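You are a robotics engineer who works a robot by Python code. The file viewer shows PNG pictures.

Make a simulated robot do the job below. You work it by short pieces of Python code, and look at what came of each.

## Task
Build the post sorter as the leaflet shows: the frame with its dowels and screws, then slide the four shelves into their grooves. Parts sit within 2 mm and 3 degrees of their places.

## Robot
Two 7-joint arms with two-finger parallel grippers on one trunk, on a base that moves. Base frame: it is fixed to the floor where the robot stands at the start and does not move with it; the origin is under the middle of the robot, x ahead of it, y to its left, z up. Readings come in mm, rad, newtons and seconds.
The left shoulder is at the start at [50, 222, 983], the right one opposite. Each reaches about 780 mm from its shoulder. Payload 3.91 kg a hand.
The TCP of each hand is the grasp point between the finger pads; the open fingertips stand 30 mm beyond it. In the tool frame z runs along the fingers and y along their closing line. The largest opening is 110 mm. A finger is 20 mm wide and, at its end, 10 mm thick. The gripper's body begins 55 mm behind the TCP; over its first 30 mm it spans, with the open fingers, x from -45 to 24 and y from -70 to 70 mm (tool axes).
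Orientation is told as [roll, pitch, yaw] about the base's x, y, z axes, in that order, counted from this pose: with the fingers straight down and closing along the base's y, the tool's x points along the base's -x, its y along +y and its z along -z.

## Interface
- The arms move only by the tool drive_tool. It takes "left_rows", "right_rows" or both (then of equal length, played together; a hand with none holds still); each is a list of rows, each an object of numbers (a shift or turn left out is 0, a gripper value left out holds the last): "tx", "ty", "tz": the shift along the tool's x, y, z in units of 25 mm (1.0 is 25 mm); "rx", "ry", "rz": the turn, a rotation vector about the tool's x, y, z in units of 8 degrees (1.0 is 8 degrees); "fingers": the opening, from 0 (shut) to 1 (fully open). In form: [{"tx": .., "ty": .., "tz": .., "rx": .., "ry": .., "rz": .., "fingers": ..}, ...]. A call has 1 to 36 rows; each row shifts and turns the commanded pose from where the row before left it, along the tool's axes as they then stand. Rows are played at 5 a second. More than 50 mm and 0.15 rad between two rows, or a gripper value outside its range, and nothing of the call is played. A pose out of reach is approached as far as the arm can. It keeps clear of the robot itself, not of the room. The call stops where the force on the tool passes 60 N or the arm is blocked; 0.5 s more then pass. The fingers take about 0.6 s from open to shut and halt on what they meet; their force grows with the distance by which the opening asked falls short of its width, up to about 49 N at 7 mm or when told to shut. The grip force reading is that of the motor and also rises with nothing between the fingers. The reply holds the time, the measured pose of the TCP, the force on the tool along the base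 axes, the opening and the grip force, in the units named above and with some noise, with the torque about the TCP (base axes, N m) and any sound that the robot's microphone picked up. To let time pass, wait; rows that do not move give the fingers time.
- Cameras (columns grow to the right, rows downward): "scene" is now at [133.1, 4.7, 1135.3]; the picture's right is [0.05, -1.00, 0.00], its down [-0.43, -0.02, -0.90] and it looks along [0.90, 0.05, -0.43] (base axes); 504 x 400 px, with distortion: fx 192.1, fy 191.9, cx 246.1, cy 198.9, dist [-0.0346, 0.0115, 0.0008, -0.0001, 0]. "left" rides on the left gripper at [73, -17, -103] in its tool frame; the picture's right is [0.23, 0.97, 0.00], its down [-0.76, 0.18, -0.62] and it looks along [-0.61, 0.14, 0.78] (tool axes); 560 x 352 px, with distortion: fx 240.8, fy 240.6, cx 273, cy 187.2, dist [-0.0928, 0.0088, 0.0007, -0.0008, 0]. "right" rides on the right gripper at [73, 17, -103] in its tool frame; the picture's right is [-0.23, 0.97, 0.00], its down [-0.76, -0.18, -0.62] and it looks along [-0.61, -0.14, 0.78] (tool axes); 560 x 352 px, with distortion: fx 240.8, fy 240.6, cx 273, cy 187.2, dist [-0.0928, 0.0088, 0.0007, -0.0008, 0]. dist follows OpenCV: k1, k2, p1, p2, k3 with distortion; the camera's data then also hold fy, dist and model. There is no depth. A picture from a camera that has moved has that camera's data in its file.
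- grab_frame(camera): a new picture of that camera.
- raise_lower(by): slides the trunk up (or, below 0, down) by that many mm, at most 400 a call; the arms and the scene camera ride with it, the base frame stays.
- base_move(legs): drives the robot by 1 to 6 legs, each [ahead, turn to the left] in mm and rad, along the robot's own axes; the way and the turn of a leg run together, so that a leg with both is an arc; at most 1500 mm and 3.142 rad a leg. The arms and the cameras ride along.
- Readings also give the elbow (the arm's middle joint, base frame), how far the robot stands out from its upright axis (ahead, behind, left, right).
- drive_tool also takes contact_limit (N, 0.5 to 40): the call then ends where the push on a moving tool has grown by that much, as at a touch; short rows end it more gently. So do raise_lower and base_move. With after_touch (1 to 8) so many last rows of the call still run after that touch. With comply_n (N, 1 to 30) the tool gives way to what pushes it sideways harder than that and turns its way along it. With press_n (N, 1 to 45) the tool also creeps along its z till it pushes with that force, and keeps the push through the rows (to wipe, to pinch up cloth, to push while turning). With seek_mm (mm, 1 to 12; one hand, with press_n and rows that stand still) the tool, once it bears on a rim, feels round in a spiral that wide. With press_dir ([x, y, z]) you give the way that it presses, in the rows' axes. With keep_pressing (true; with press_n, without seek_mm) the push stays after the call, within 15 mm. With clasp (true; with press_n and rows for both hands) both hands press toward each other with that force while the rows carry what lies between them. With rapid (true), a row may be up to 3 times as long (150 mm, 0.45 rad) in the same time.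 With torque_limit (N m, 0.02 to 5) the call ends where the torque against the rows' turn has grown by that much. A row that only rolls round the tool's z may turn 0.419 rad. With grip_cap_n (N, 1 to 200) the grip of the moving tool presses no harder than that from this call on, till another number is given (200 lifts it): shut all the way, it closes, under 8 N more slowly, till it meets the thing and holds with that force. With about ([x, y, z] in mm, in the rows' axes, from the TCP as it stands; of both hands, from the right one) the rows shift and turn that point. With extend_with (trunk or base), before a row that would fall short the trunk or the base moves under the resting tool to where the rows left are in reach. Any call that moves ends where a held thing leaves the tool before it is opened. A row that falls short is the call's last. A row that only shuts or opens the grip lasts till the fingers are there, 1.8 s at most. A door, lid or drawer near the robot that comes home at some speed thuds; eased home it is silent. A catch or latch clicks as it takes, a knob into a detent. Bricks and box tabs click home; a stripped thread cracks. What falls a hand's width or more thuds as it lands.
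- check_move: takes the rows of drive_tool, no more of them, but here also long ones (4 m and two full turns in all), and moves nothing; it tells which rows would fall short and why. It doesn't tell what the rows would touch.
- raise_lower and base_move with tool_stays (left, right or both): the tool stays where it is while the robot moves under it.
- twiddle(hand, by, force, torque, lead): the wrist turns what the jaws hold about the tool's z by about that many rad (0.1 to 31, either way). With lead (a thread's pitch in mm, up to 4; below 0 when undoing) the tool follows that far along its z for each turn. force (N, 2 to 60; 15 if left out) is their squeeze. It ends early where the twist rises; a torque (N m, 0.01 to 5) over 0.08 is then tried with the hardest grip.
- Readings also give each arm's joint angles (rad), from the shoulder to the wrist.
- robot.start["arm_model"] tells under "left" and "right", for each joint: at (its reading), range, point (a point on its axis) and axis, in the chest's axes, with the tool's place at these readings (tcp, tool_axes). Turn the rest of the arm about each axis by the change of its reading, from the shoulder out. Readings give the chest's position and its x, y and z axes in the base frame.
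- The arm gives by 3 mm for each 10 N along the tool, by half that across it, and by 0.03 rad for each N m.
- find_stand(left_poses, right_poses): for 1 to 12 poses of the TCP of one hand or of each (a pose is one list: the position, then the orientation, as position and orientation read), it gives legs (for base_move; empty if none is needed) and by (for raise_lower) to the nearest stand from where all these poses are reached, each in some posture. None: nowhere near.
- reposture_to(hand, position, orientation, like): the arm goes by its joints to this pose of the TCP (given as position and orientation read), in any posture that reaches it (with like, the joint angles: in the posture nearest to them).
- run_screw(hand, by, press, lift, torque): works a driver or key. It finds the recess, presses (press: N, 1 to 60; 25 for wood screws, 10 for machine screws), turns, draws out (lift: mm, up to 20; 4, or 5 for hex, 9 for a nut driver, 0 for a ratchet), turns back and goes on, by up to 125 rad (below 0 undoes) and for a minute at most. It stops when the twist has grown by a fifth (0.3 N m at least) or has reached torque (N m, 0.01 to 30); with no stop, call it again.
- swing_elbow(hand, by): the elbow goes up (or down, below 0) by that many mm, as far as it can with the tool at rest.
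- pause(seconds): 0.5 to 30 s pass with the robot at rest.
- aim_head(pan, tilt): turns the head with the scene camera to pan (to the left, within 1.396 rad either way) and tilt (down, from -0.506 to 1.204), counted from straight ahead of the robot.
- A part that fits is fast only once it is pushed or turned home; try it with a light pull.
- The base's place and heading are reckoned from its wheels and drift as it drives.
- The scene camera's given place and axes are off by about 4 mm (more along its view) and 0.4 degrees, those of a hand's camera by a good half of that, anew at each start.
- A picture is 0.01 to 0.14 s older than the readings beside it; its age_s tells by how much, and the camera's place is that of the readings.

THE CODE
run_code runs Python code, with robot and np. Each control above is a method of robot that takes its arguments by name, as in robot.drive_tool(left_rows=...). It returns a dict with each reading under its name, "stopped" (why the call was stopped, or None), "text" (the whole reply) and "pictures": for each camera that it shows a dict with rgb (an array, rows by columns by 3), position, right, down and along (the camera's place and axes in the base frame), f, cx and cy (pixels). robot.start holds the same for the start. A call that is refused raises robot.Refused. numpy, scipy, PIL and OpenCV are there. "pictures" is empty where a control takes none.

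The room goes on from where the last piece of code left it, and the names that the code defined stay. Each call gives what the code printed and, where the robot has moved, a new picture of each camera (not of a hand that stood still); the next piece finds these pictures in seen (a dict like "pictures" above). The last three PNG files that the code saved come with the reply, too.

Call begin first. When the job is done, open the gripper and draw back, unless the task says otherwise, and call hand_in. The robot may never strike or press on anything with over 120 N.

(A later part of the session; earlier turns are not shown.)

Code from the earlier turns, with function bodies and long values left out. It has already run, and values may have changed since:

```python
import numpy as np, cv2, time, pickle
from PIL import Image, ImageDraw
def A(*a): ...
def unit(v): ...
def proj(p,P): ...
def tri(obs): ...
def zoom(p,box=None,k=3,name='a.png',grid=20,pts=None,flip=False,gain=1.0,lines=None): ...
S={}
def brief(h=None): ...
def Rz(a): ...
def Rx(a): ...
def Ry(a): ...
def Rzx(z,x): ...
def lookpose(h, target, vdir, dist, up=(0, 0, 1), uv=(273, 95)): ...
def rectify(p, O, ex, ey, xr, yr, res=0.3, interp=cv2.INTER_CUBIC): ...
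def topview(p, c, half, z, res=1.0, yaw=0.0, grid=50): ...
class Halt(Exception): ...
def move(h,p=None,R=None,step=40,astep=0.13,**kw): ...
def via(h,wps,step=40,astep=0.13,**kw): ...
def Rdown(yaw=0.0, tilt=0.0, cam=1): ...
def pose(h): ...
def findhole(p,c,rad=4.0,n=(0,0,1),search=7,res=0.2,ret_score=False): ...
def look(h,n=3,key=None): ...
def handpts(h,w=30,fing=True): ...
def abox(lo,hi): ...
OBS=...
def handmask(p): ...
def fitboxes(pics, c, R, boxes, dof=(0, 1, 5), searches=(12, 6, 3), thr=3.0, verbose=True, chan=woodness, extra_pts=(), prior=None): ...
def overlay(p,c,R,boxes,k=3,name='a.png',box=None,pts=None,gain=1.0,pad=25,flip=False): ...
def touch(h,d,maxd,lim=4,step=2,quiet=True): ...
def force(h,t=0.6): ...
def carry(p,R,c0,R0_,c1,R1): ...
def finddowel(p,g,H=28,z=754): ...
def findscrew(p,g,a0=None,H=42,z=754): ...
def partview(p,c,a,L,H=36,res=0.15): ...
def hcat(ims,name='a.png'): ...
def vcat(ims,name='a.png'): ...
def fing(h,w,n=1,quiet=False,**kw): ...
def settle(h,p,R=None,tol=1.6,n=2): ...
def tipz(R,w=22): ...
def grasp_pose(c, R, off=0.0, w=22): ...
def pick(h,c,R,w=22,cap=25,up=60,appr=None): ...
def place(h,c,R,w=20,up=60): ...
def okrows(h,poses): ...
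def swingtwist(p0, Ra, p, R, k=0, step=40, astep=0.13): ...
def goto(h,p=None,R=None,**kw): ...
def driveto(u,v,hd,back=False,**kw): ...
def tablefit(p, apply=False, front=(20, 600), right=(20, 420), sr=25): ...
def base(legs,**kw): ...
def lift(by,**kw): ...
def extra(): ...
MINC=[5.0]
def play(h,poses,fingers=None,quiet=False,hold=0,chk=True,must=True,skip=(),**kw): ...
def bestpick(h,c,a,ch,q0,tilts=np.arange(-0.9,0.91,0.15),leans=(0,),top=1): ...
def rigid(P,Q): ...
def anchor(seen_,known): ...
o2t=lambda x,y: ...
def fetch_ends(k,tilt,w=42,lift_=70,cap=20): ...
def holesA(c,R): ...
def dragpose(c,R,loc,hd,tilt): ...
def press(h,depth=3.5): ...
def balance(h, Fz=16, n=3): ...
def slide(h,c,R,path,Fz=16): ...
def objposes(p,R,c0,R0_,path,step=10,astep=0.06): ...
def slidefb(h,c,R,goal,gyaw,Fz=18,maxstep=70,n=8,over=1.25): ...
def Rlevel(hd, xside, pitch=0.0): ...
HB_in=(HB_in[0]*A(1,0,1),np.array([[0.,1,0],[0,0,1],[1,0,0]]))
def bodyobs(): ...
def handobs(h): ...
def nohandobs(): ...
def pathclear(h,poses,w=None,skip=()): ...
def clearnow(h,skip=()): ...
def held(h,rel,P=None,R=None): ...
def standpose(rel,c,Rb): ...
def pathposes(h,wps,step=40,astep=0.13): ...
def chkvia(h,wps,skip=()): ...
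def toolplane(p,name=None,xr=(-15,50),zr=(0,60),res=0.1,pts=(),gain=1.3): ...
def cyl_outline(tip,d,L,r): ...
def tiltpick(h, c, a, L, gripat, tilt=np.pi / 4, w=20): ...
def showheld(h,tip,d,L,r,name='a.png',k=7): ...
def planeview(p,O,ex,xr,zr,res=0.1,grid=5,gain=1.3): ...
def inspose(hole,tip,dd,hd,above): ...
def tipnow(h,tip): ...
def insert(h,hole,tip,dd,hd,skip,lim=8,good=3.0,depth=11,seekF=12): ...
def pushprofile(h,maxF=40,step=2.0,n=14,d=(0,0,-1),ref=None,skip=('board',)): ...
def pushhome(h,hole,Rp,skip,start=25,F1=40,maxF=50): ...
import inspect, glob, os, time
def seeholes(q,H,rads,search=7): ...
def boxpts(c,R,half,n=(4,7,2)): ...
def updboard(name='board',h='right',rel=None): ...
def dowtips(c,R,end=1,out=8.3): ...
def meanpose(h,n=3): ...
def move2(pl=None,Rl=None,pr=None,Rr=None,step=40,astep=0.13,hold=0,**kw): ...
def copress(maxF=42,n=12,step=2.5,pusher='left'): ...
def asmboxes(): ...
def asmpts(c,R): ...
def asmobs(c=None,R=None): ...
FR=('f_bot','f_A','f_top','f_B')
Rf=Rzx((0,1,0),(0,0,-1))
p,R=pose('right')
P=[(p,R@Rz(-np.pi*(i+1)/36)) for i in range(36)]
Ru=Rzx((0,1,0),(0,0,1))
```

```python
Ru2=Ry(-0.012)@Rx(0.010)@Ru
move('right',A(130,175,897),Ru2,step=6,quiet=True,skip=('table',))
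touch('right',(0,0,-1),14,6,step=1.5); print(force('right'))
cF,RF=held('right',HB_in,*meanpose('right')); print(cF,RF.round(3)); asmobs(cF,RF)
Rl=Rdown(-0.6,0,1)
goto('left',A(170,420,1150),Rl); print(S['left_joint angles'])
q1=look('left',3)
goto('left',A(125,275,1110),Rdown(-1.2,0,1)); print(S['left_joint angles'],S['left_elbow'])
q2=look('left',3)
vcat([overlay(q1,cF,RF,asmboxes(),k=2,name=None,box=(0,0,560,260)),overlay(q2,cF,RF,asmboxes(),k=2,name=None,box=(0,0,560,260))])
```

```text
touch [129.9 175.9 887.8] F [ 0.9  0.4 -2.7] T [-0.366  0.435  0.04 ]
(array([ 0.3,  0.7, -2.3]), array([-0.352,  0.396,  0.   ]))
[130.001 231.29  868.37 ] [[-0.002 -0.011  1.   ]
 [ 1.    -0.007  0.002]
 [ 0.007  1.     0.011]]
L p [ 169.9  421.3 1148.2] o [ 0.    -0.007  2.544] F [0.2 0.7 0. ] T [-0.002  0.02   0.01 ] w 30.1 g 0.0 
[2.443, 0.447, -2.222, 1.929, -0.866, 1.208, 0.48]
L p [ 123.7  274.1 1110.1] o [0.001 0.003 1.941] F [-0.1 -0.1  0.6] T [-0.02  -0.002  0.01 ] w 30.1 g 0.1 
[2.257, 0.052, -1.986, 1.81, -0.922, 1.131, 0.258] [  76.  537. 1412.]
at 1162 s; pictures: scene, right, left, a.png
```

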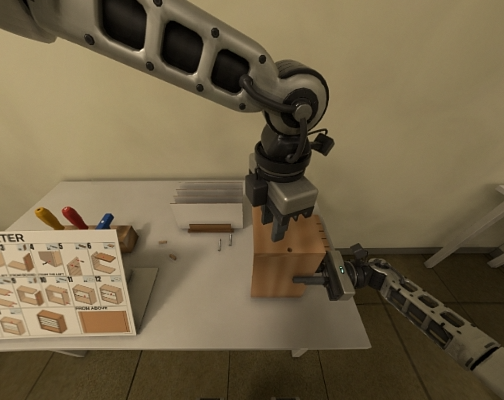

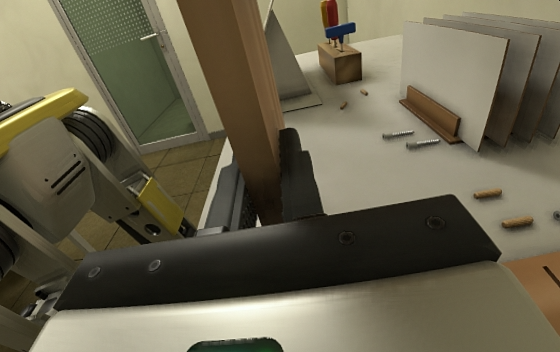

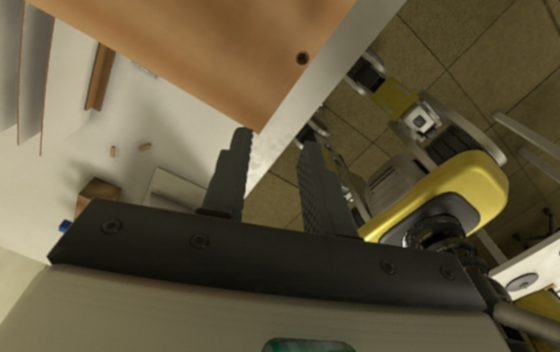

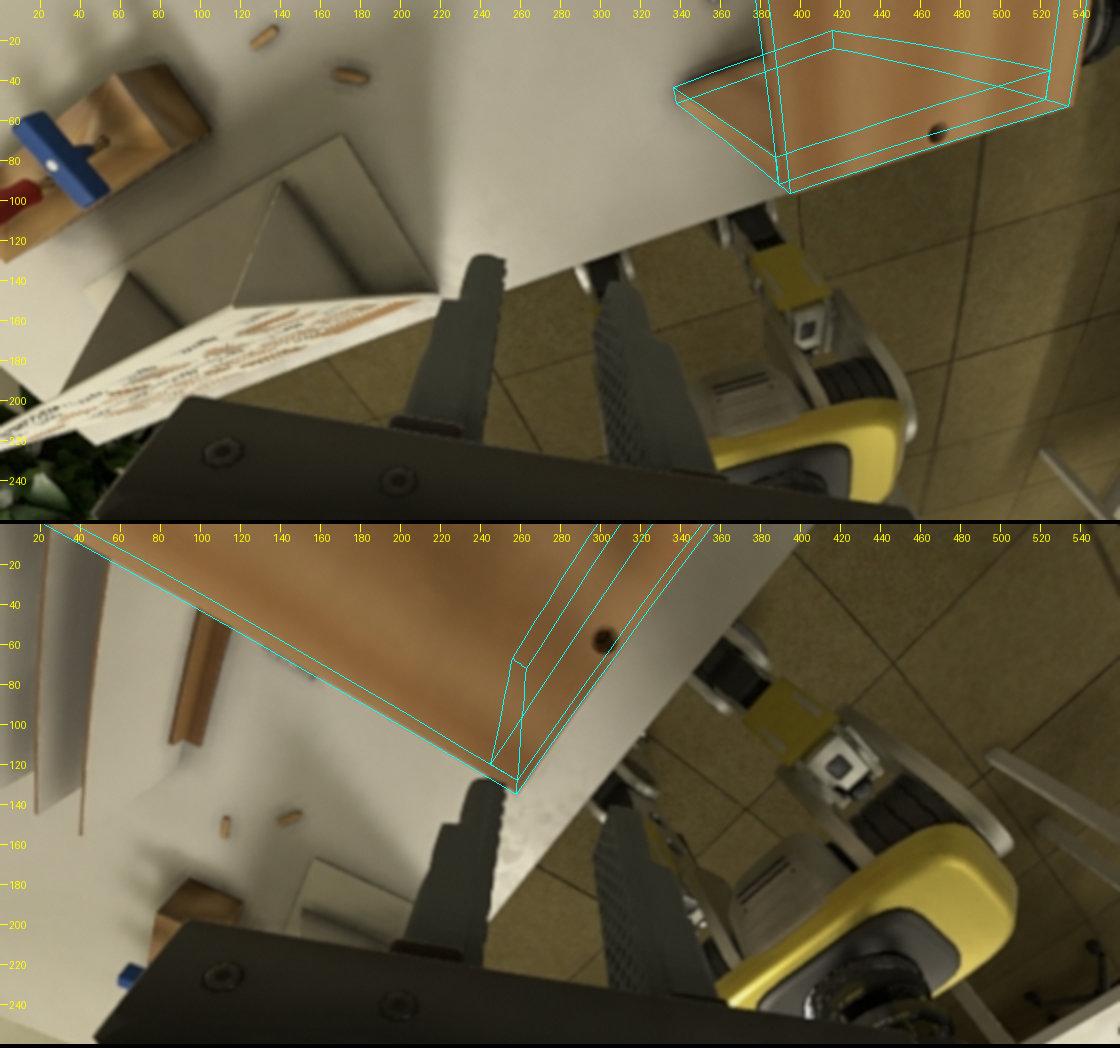

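```python
goto('left',A(135,245,1070),Rdown(-1.2,0,1),quiet=True); q3=look('left',3)
goto('left',A(200,380,1060),Rdown(-1.5,0.55,1),quiet=True); q4=look('left',3)
c1,R1=fitboxes([q1,q2,q3,q4],cF,RF,asmboxes(),dof=(0,1,2,3,4,5),searches=(5,3,2)); print(R1.round(3))
h0=c1+R1@A(0,135,0); print(h0)
for q in(q1,q2,q3,q4):
    x=findhole(q,h0,5.0); print(None if x is None else x.round(1))
hcat([topview(q3,h0,15,h0[2],0.06,grid=5),overlay(q4,c1,R1,asmboxes(),k=1,name=None,box=(0,0,560,352))])
```

```text
fit [129.5 231.2 871. ] rot [ 1.566 -0.011  1.575] n 107 med 0.18 sd [0.1  0.11 0.15 0.1  0.09 0.1 ]
[[-0.004 -0.004  1.   ]
 [ 1.    -0.011  0.004]
 [ 0.011  1.     0.005]]
[ 128.857  229.705 1005.959]
[ 129.1  230.3 1006. ]
[ 128.6  229.4 1006. ]
[ 127.2  229.9 1006. ]
[ 128.2  230.5 1006. ]
at 1165 s; pictures: scene, right, left, a.png
```

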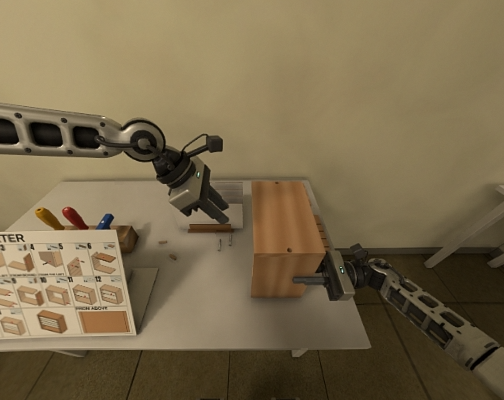

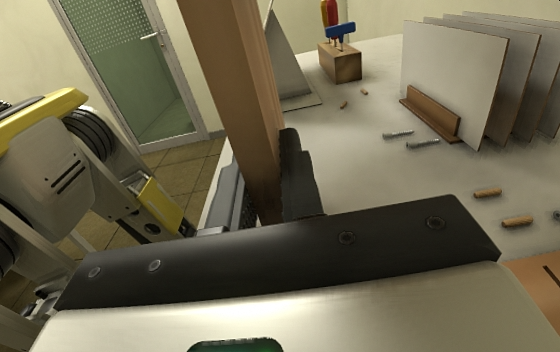

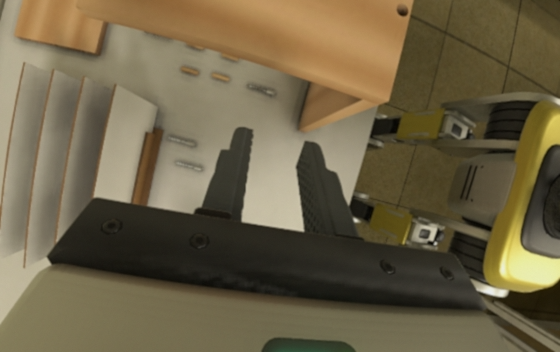

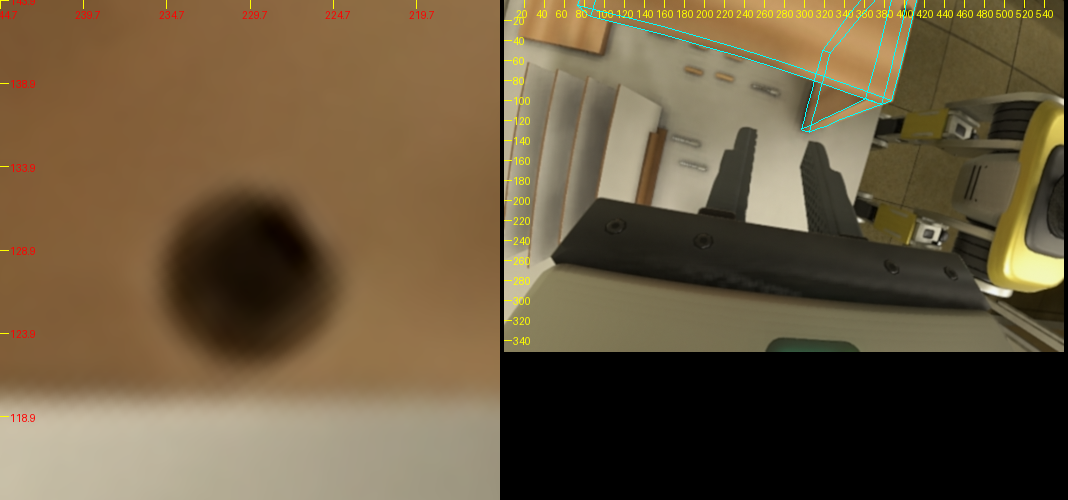

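```python
asmobs()
p,R=pose('right'); move('right',p+A(0,-1.2,-0.3),Rx(-0.009)@R,skip=('table',),hold=2); print(force('right'))
cF,RF=held('right',HB_in,*meanpose('right')); print(cF,RF.round(3)); asmobs(cF,RF)
goto('left',A(230,440,950),Rdown(0,0.5,1),quiet=True)
move('left',A(275,415,835),Rdown(0,0.35,1),fingers=40); q=look('left',3)
c1,a1=findscrew(q,(308,418),0.0); c2,a2=findscrew(q,(330,381),0.0)
hcat([partview(q,c1,a1,50),partview(q,c2,a2,50)])
```

```text
R p [129.4 174.3 888. ] o [1.862 1.557 0.293] F [-0.6  0.6 -3. ] T [-0.33   0.479 -0.01 ] w 14.8 g 49.1 
(array([-0.3,  1.5, -3.2]), array([-0.319,  0.47 , -0.01 ]))
[129.547 229.556 868.379] [[-0.002 -0.014  1.   ]
 [ 1.    -0.004  0.002]
 [ 0.004  1.     0.014]]
L p [277.9 414.  837. ] o [-0.003  0.346 -3.141] F [-0.6 -0.2 -0.7] T [0.009 0.011 0.   ] w 40.0 g 0.3 
screw [305.5 418.5 754. ] hd -0.01
screw [328.5 382.  754. ] hd -0.06
at 1173 s; pictures: scene, right, left, a.png
```

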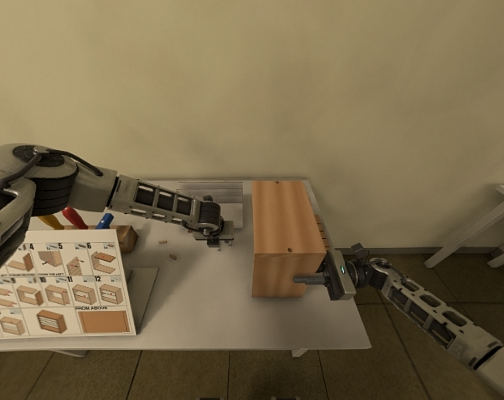

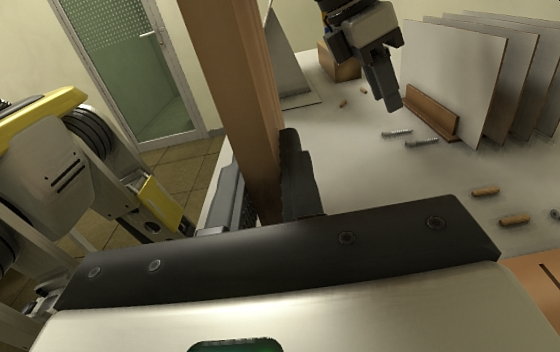

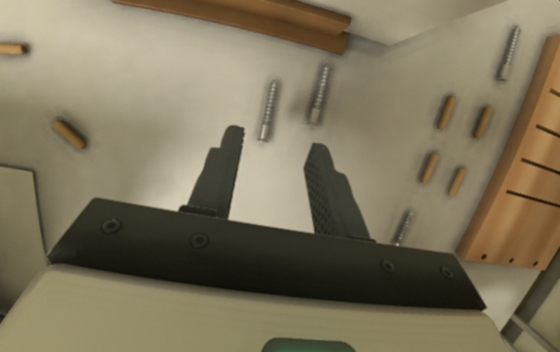

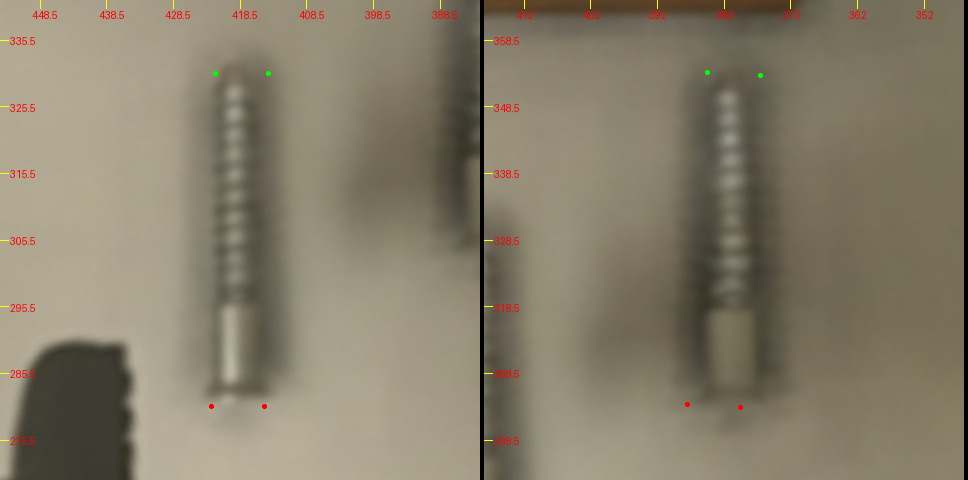

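```python
src='''
def screwpick(h,c,a,gripat=12,tilt=np.pi/4,w=22):
    L=50; d=A(np.cos(a),np.sin(a),0); R=Rdown(a,tilt); X=A(c)-d*(L/2-gripat); X[2]=750; p=X-R@A(-10,0,30)
    goto(h,p+A(0,0,35),R,quiet=True,fingers=w)
    move(h,p+A(0,0,12),R,quiet=True,step=15,skip=('table',)); q=look(h,2); c2,a2=findscrew(q,c,a) if False else (c,a)
    move(h,p+A(0,0,5),R,quiet=True,step=15,skip=('table',))
    touch(h,(0,0,-1),10,3); q=look(h,2)
    fing(h,0,2,grip_cap_n=25,quiet=True); fing(h,0,2,grip_cap_n=200)
    P=q['P'].copy(); P[2]=p[2]; Rm=q['R']; d3=unit(d+A(0,0,-0.033)); T=A(c[0],c[1],754.15)+d3*L/2
    tip=Rm.T@(T-P); tip[1]=0; dd=Rm.T@d3; dd[1]=0
    p0,_=pose(h); move(h,p0+A(0,0,40),step=10,quiet=True,skip=('table',)); print('tip in tool',tip.round(1),'dir',unit(dd)); return tip,unit(dd)
'''
open('lib24.py','a').write(src); exec(src)
tip,dd=screwpick('left',A(307,419.2,754),0.005)
q=showheld('left',tip,dd,50,3.5,k=6)
toolplane(q,'b.png',xr=(-25,45),zr=(5,75),pts=[(tip[0],tip[2]),((tip-dd*50)[0],(tip-dd*50)[2])])
```

```text
touch [280.6 419.7 778.4] F [-0.4  0.6 -0.1] T [ 0.02   0.002 -0.01 ]
L p [280.7 419.8 778.4] o [-0.002  0.785 -3.139] F [-0.3 -0.2  0. ] T [-0.04  -0.004  0.   ] w 5.1 g 48.4 
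tip in tool [19.4  0.  54.8] dir [0.682 0.    0.731]
at 1182 s; pictures: scene, right, left, a.png, b.png
```

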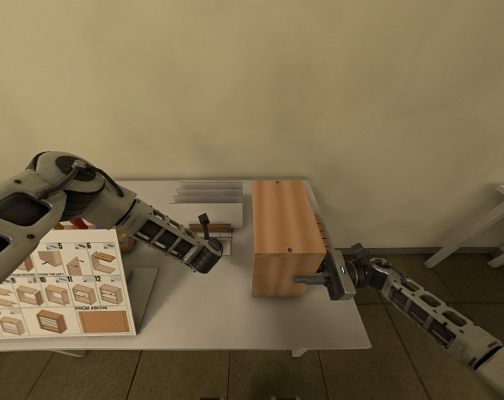

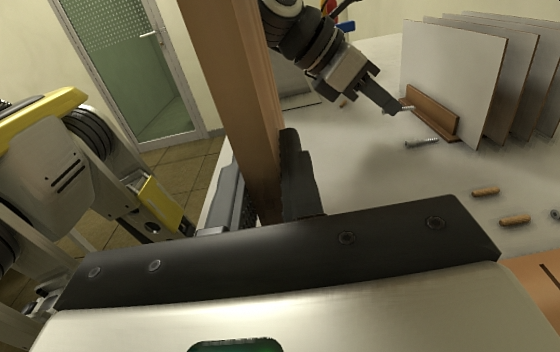

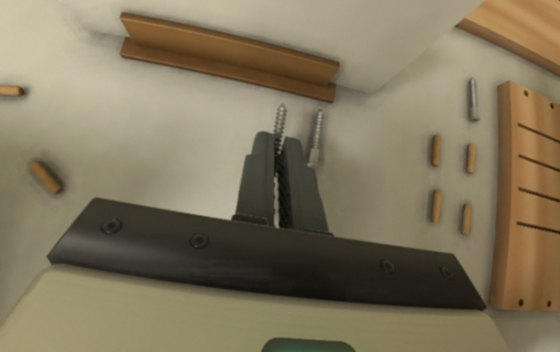

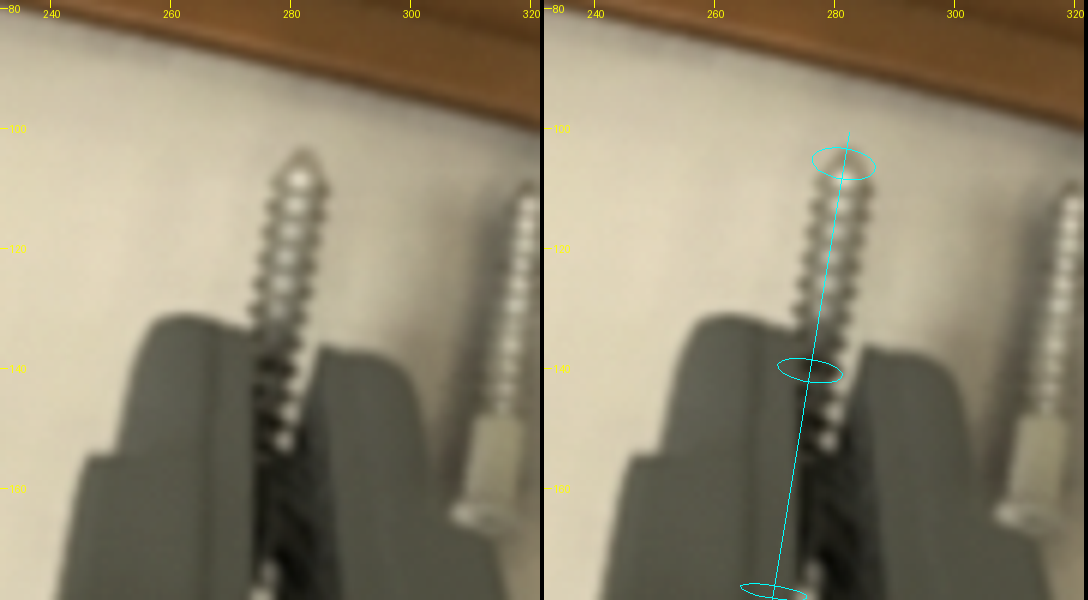

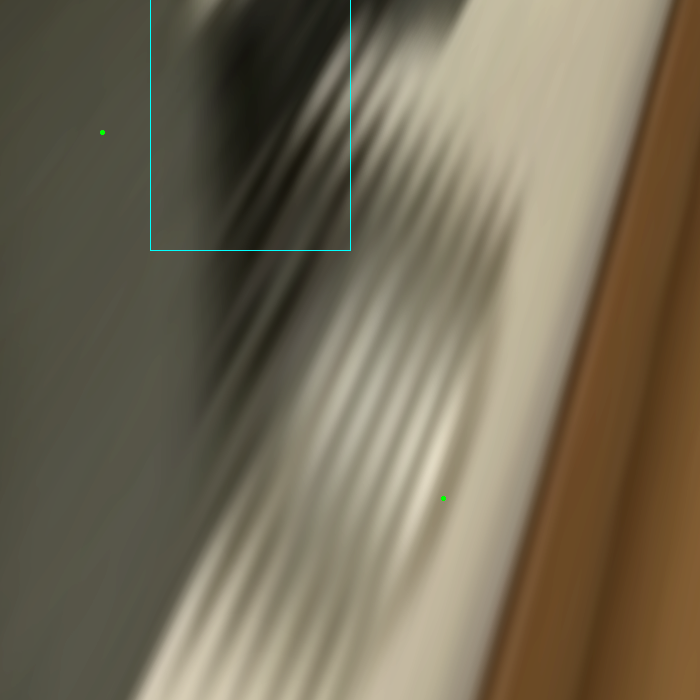

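```python
hole=A(128.0,229.6,1005.3)
via('left',[(A(250,430,900),Rdown(0,0.5,1)),(A(200,420,1100),Rdown(-0.3,0.3,1))],quiet=True); print(S['left_joint angles'])
pI,RI=inspose(hole,tip,dd,-0.9,20); print(pI)
goto('left',pI+A(0,40,40),RI); print(S['left_joint angles'])
move('left',pI,RI,step=15,quiet=True)
pI,RI=inspose(hole,tip,dd,-0.9,4); move('left',pI,RI,step=8,quiet=True)
q=look('left',3); t=q['P']+q['R']@tip; print(t, findhole(q,hole,5.0))
m=proj(q,hole).astype(int); zoom(q,(m[0]-50,m[1]-35,m[0]+50,m[1]+60),k=7,flip=True,pts=proj(q,np.array([hole,t])),gain=1.2)
```

```text
[2.142, 0.632, -2.011, 2.098, -1.482, 1.134, 1.107]
[ 113.572  247.782 1078.61 ]
L p [ 114.1  288.1 1119.1] o [-0.005 -0.753 -0.895] F [ 0.4 -1.1  0.1] T [-0.009 -0.011  0.02 ] w 5.1 g 49.4 
[2.051, 0.478, -1.836, 2.414, -2.077, 0.897, -1.813]
[ 127.628  230.151 1010.964] [ 127.029  228.981 1005.3  ]
at 1191 s; pictures: scene, right, left, a.png
```

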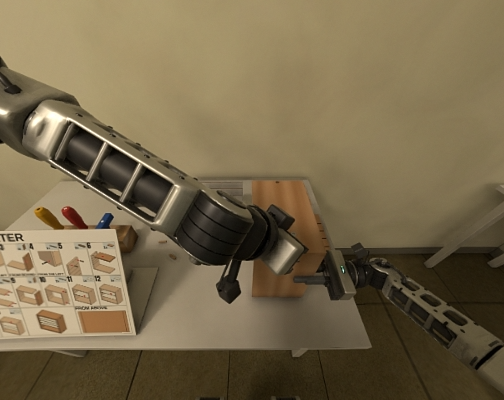

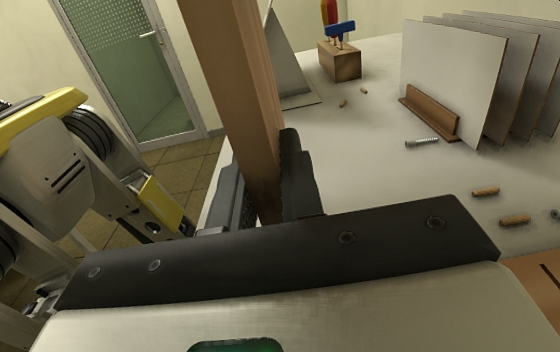

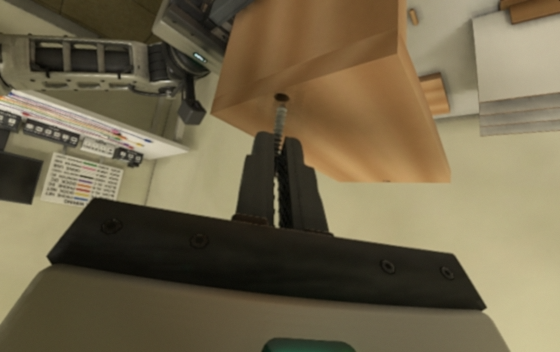

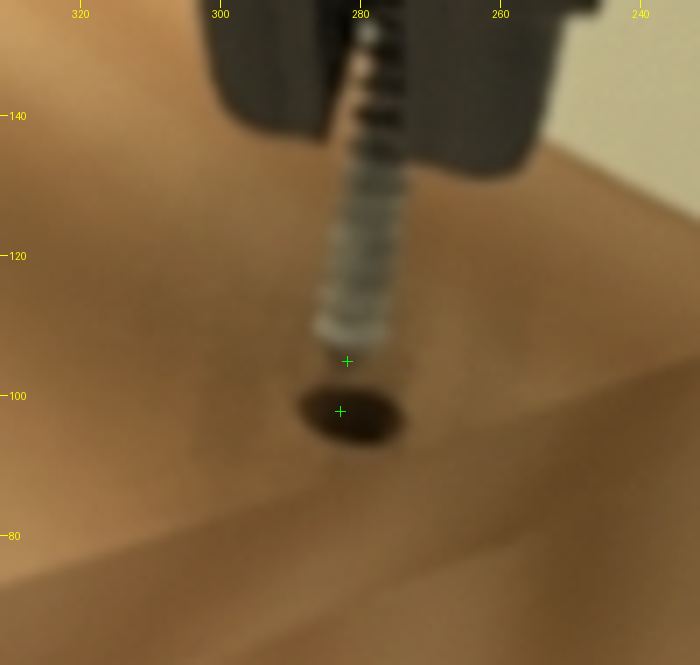

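```python
hole=A(127.2,229.2,1005.3)
p,R=pose('left'); move('left',p+A(-0.6,-0.8,0),quiet=True,skip=FR)
touch('left',(0,0,-1),27,6,step=1.5); t=tipnow('left',tip); print(t,'depth',hole[2]-t[2])
q=look('left',3); m=proj(q,hole).astype(int); zoom(q,(m[0]-50,m[1]-35,m[0]+50,m[1]+60),k=7,flip=True,pts=proj(q,np.array([hole])),gain=1.2)
```

```text
touch [ 114.   248.6 1040.2] F [0.4 0.3 0.8] T [-0.049 -0.015 -0.01 ]
[128.879 230.08  987.131] depth 18.16893598273839
at 1196 s; pictures: scene, right, left, a.png
```

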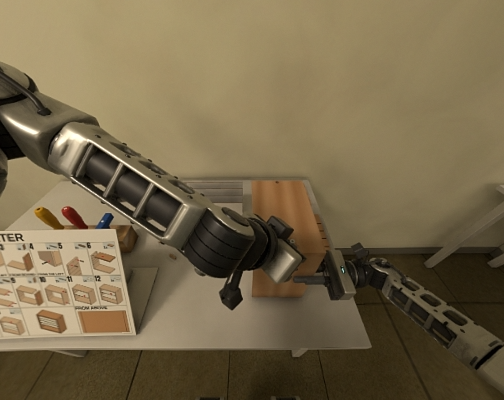

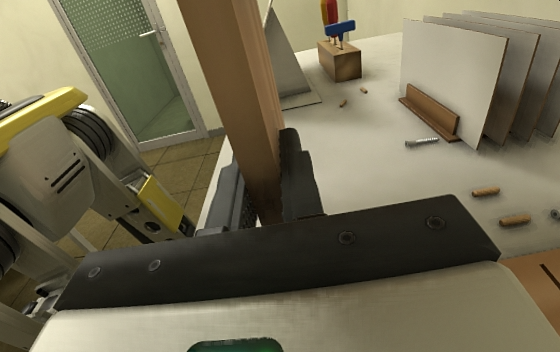

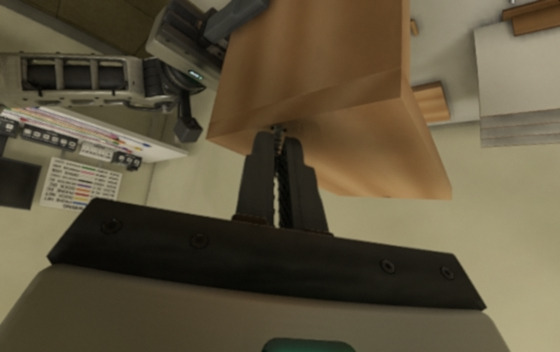

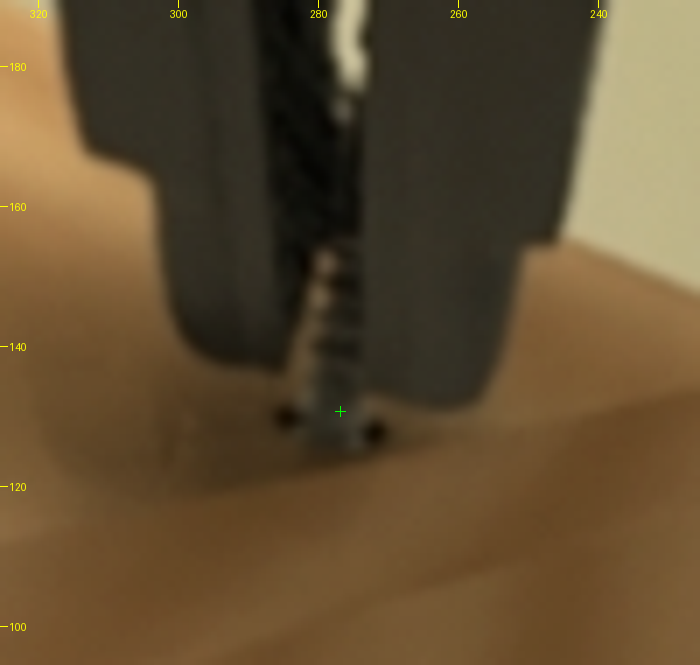

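```python
fing('left',28,2,quiet=True)
p,R=pose('left'); move('left',p-R[:,2]*30+A(0,0,15),step=8,quiet=True,skip=FR)
q=look('left',3); qa=q
head=hole+A(0,0,32)
goto('left',A(120,262,1125),Rdown(-0.9,0.15,-1),quiet=True)
goto('left',A(150,205,1110),Rdown(-0.9,0,-1),quiet=True); q=look('left',3); qb=q; print(S['left_joint angles'])
ims=[]
for q in(qa,qb):
    m=proj(q,head).astype(int); ims.append(zoom(q,(m[0]-35,m[1]-45,m[0]+35,m[1]+30),k=8,flip=True,pts=proj(q,np.array([hole,head])),gain=1.2,name=None))
hcat(ims)
```

```text
[1.991, -0.119, -1.763, 1.456, -1.121, 1.395, -2.55]
at 1202 s; pictures: scene, right, left, a.png
```

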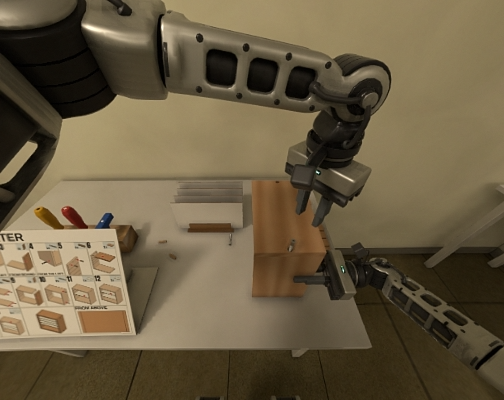

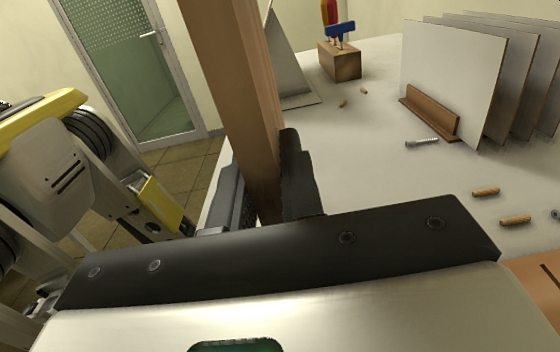

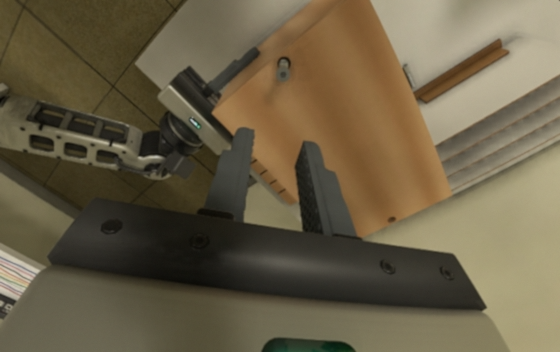

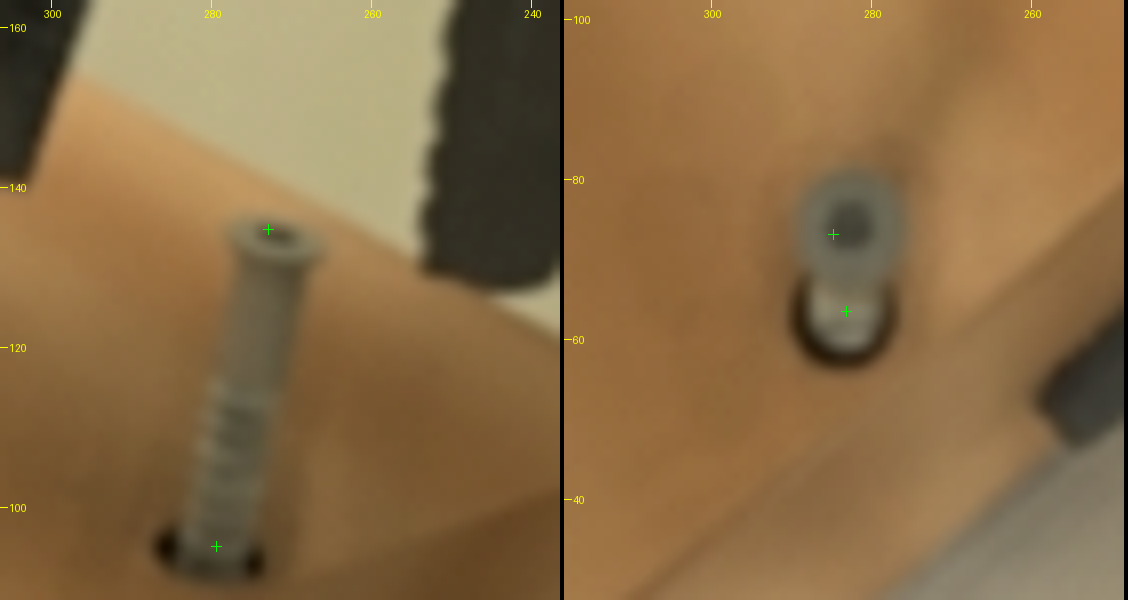

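```python
head=tri([(qa,(272,133.8)),(qb,(282.3,74.3))]); print(head)
head=head[0] if isinstance(head,tuple) else head
move('left',A(170,300,1150),quiet=True)
goto('left',A(260,560,1130),Rdown(0,0,1),quiet=True); print(S['left_joint angles'])
move('left',A(310,770,1060),Rdown(0,0,1),fingers=60,quiet=True); k1=look('left',3)
move('left',A(320,785,960),Rdown(0,0,1)); k2=look('left',3); print(S['left_joint angles'],S['left_elbow'])
hcat([topview(k1,A(311,789,884),50,884,0.2,grid=10),topview(k2,A(311,789,884),50,884,0.2,grid=10)])
```

```text
(array([ 127.299,  227.545, 1036.232]), [[-0.5, -0.1], [0.5, 0.1]])
[2.238, 0.738, -2.211, 1.627, -1.098, 1.41, 0.691]
L p [320.  787.2 959.8] o [ 0.    -0.002  3.139] F [-0.7  0.  -0.1] T [-0.003  0.03   0.   ] w 60.7 g 0.1 
[1.662, 0.874, -2.1, 0.909, -1.23, 1.253, -0.037] [  45.  758. 1237.]
at 1211 s; pictures: scene, left, a.png
```

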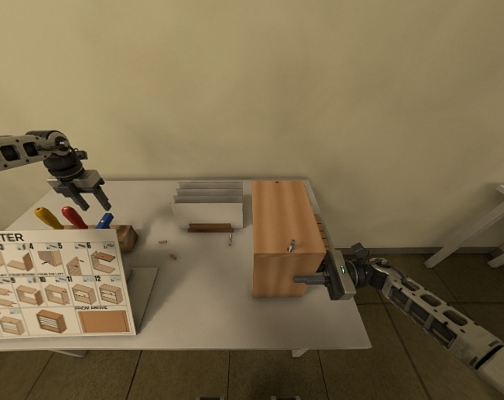

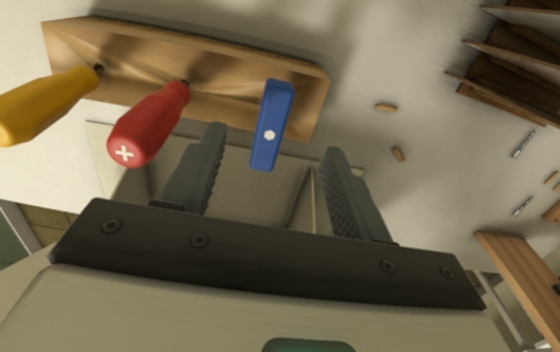

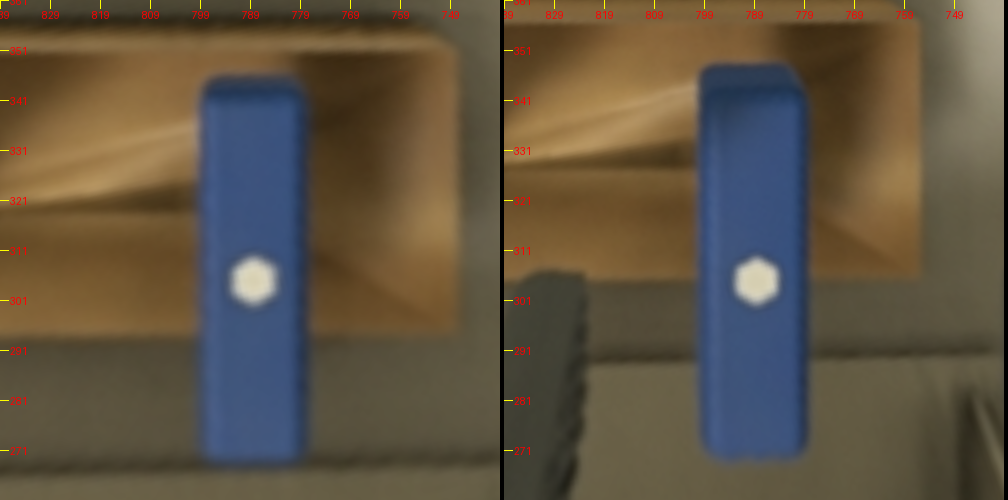

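```python
OBS['T']=(A(305,788.5,850),np.eye(3),A(40,13,35))
move('left',A(305,700,960),quiet=True)
P,R=lookpose('left',A(305,788.5,845),(0.15,1,-0.55),215,up=(0,0,1),uv=(273,85)); print(P,R.round(2))
try:
    goto('left',P,R)
except Halt as e:
    print(e); P,R=lookpose('left',A(305,788.5,845),(0.3,1,-0.8),215,up=(0,0,-1),uv=(273,85)); goto('left',P,R)
k3=look('left',3); print(S['left_joint angles'])
Image.fromarray(np.array(planeview(k3,A(305,788.5,800),A(1,0,0),(-50,50),(0,100),res=0.12))).save('a.png')
```

```text
[295.779 726.455 929.987] [[-0.33 -0.94  0.11]
 [-0.64  0.3   0.71]
 [-0.7   0.16 -0.7 ]]
L p [296.8 726.7 931.3] o [ 0.232 -0.778  1.095] F [-0.1 -0.7 -0.7] T [ 0.035 -0.047  0.01 ] w 60.7 g 0.0 
[1.588, 0.731, -2.169, 1.438, -2.149, 1.489, -1.044]
at 1217 s; pictures: scene, right, left, a.png
```

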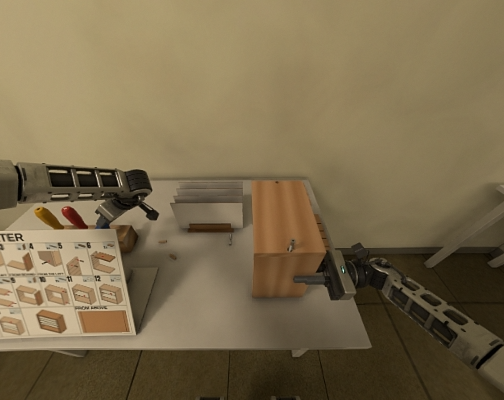

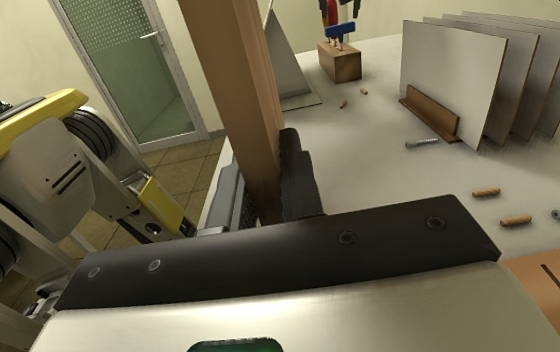

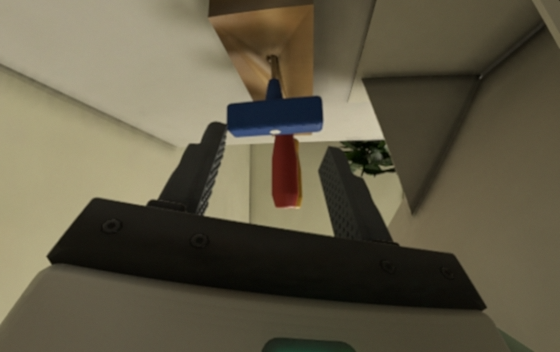

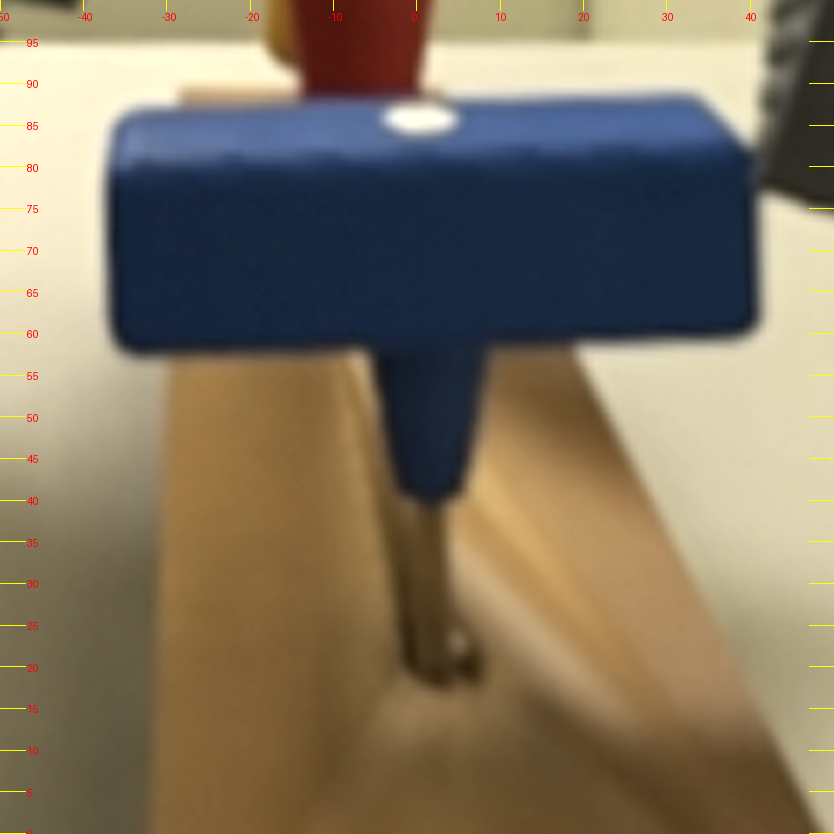

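```python
KEY_top=A(305.1,788.5,885.3); KEY_d=unit((0.026,0,-1)); KEY_R=Rzx(KEY_d,(1,0,0))
goto('left',A(300,740,990),KEY_R,quiet=True)
move('left',KEY_top-KEY_d*50,KEY_R,fingers=40,quiet=True,skip=('T',))
q=look('left',3)
def whitemark(q,g,H=12):
    im=rectify(q,g,(1,0,0),(0,1,0),(-H,H),(-H,H),0.1).astype(float); w=im[...,0]; m=w>(w.max()+np.median(w))/2
    yy,xx=np.nonzero(m); return g+A(xx.mean()*0.1-H,yy.mean()*0.1-H,0)
mk=whitemark(q,KEY_top); print(mk,q['P'],'in tool',q['R'].T@(mk-q['P']))
move('left',KEY_top-KEY_d*15,KEY_R,quiet=True,skip=('T',),step=10)
q=look('left',3); mk=whitemark(q,KEY_top); print(mk,q['P'],'in tool',q['R'].T@(mk-q['P']))
```

```text
[305.556 787.896 885.3  ] [304.698 784.45  935.17 ] in tool [-0.653 -3.434 49.874]
  tight: hand ('red', 13.4, 3) arm ('leaf', 64.7, 3)
[305.616 787.857 885.3  ] [304.42  787.737 900.108] in tool [ 0.757 -0.124 14.837]
at 1224 s; pictures: scene, right, left
```

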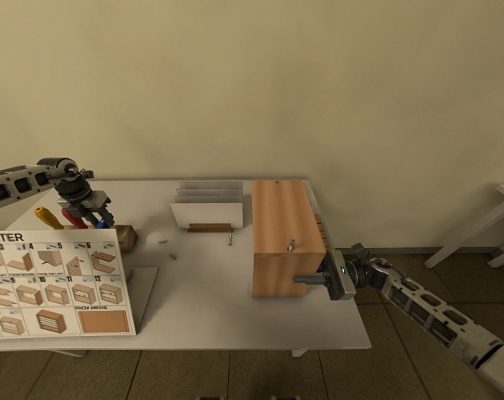

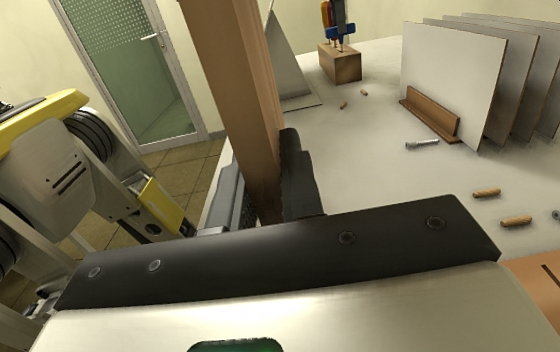

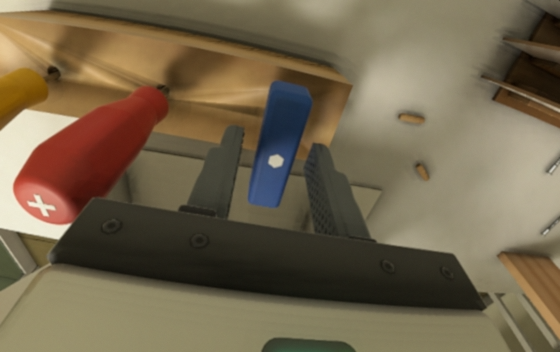

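```python
print(tri([(k2,(124,153)),(q,(41,206))]))
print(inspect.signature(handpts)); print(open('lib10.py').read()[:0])
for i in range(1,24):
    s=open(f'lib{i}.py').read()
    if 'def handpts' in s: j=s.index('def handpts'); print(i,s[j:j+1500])
r=look('right',3); zoom(r,(290,0,400,70),k=9,gain=1.3)
```

```text
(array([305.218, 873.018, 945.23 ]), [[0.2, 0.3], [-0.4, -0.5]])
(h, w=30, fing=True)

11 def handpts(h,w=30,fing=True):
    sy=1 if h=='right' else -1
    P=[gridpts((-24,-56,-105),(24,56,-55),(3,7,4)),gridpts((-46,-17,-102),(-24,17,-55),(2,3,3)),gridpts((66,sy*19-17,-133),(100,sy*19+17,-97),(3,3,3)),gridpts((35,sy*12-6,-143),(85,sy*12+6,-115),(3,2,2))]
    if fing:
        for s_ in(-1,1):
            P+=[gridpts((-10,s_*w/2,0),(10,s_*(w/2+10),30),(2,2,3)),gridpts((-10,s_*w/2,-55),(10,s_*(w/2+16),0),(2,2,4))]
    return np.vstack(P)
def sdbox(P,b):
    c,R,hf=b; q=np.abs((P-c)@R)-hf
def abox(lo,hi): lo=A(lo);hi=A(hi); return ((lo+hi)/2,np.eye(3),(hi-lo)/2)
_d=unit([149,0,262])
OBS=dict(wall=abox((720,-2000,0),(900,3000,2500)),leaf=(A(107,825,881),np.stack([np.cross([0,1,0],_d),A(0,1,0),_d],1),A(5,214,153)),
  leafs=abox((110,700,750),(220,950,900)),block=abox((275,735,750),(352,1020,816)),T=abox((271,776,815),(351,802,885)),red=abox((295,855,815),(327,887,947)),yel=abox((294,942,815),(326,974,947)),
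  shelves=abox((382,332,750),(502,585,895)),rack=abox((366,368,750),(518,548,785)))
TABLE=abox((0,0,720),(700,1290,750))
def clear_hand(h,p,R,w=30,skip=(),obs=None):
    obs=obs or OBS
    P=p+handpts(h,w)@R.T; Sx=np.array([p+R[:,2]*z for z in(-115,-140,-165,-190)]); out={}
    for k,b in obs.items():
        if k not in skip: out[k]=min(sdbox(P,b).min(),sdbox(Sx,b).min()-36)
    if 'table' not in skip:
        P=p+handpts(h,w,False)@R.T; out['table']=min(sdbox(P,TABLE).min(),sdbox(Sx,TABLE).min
at 1224 s; pictures: scene, right, a.png
```

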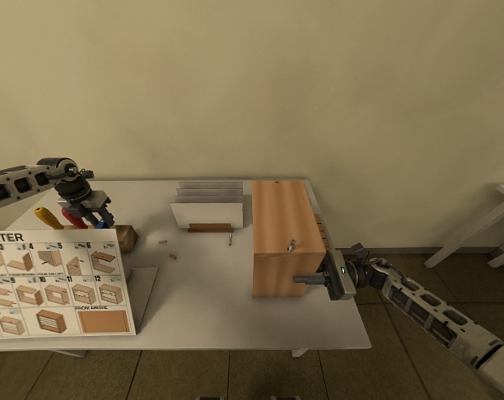

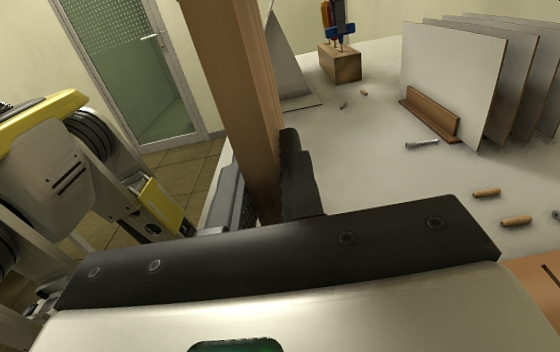

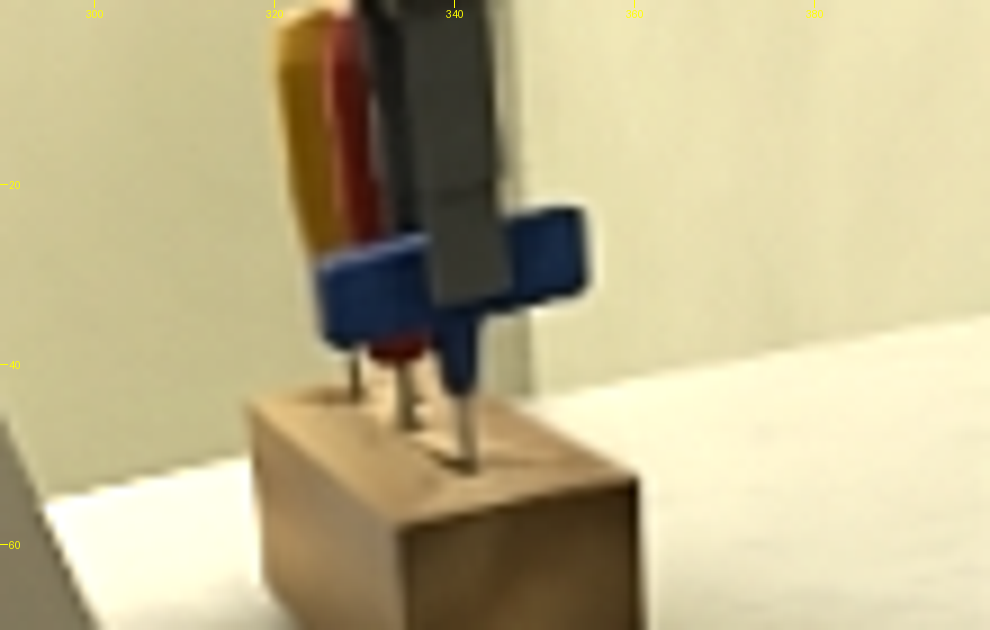

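```python
OBS['red']=abox((291,859,815),(319,887,947)); OBS['yel']=abox((290,944,815),(322,976,947))
KEY_top=A(305.6,787.9,885.3); KEY_p=KEY_top-KEY_d*1
move('left',KEY_p,KEY_R,quiet=True,skip=('T',),step=6)
q=look('left',3); mk=whitemark(q,KEY_top); e=q['R'].T@(mk-q['P']); print(mk,q['P'],'in tool',e)
if abs(e[0])>0.7:
    p,R=pose('left'); move('left',p+R[:,0]*e[0]*0.8,quiet=True,skip=('T',)); q=look('left',3); mk=whitemark(q,KEY_top); e=q['R'].T@(mk-q['P']); print('in tool',e)
fing('left',0,2,grip_cap_n=20,quiet=True); fing('left',0,2,grip_cap_n=200)
KEY_grip=(q['P'].copy(),q['R'].copy())
p,R=pose('left'); r=move('left',p+A(0,0,85),step=5,skip=('T',),contact_limit=8)
```

```text
tight: hand ('red', 14.9, 1) arm ('leaf', 54.0, 2)
[304.909 788.581 885.3  ] [304.558 786.847 886.519] in tool [ 0.308 -1.736  1.227]
L p [305.  787.7 886.2] o [0.    0.022 3.139] F [-0.1 -0.3 -0.6] T [-0.017 -0.032 -0.02 ] w 21.2 g 47.4 
L p [305.9 787.7 971.6] o [0.    0.022 3.139] F [ 0.2  0.6 -0.2] T [ 0.023 -0.028  0.01 ] w 21.1 g 46.6
at 1233 s; pictures: scene, right, left
```

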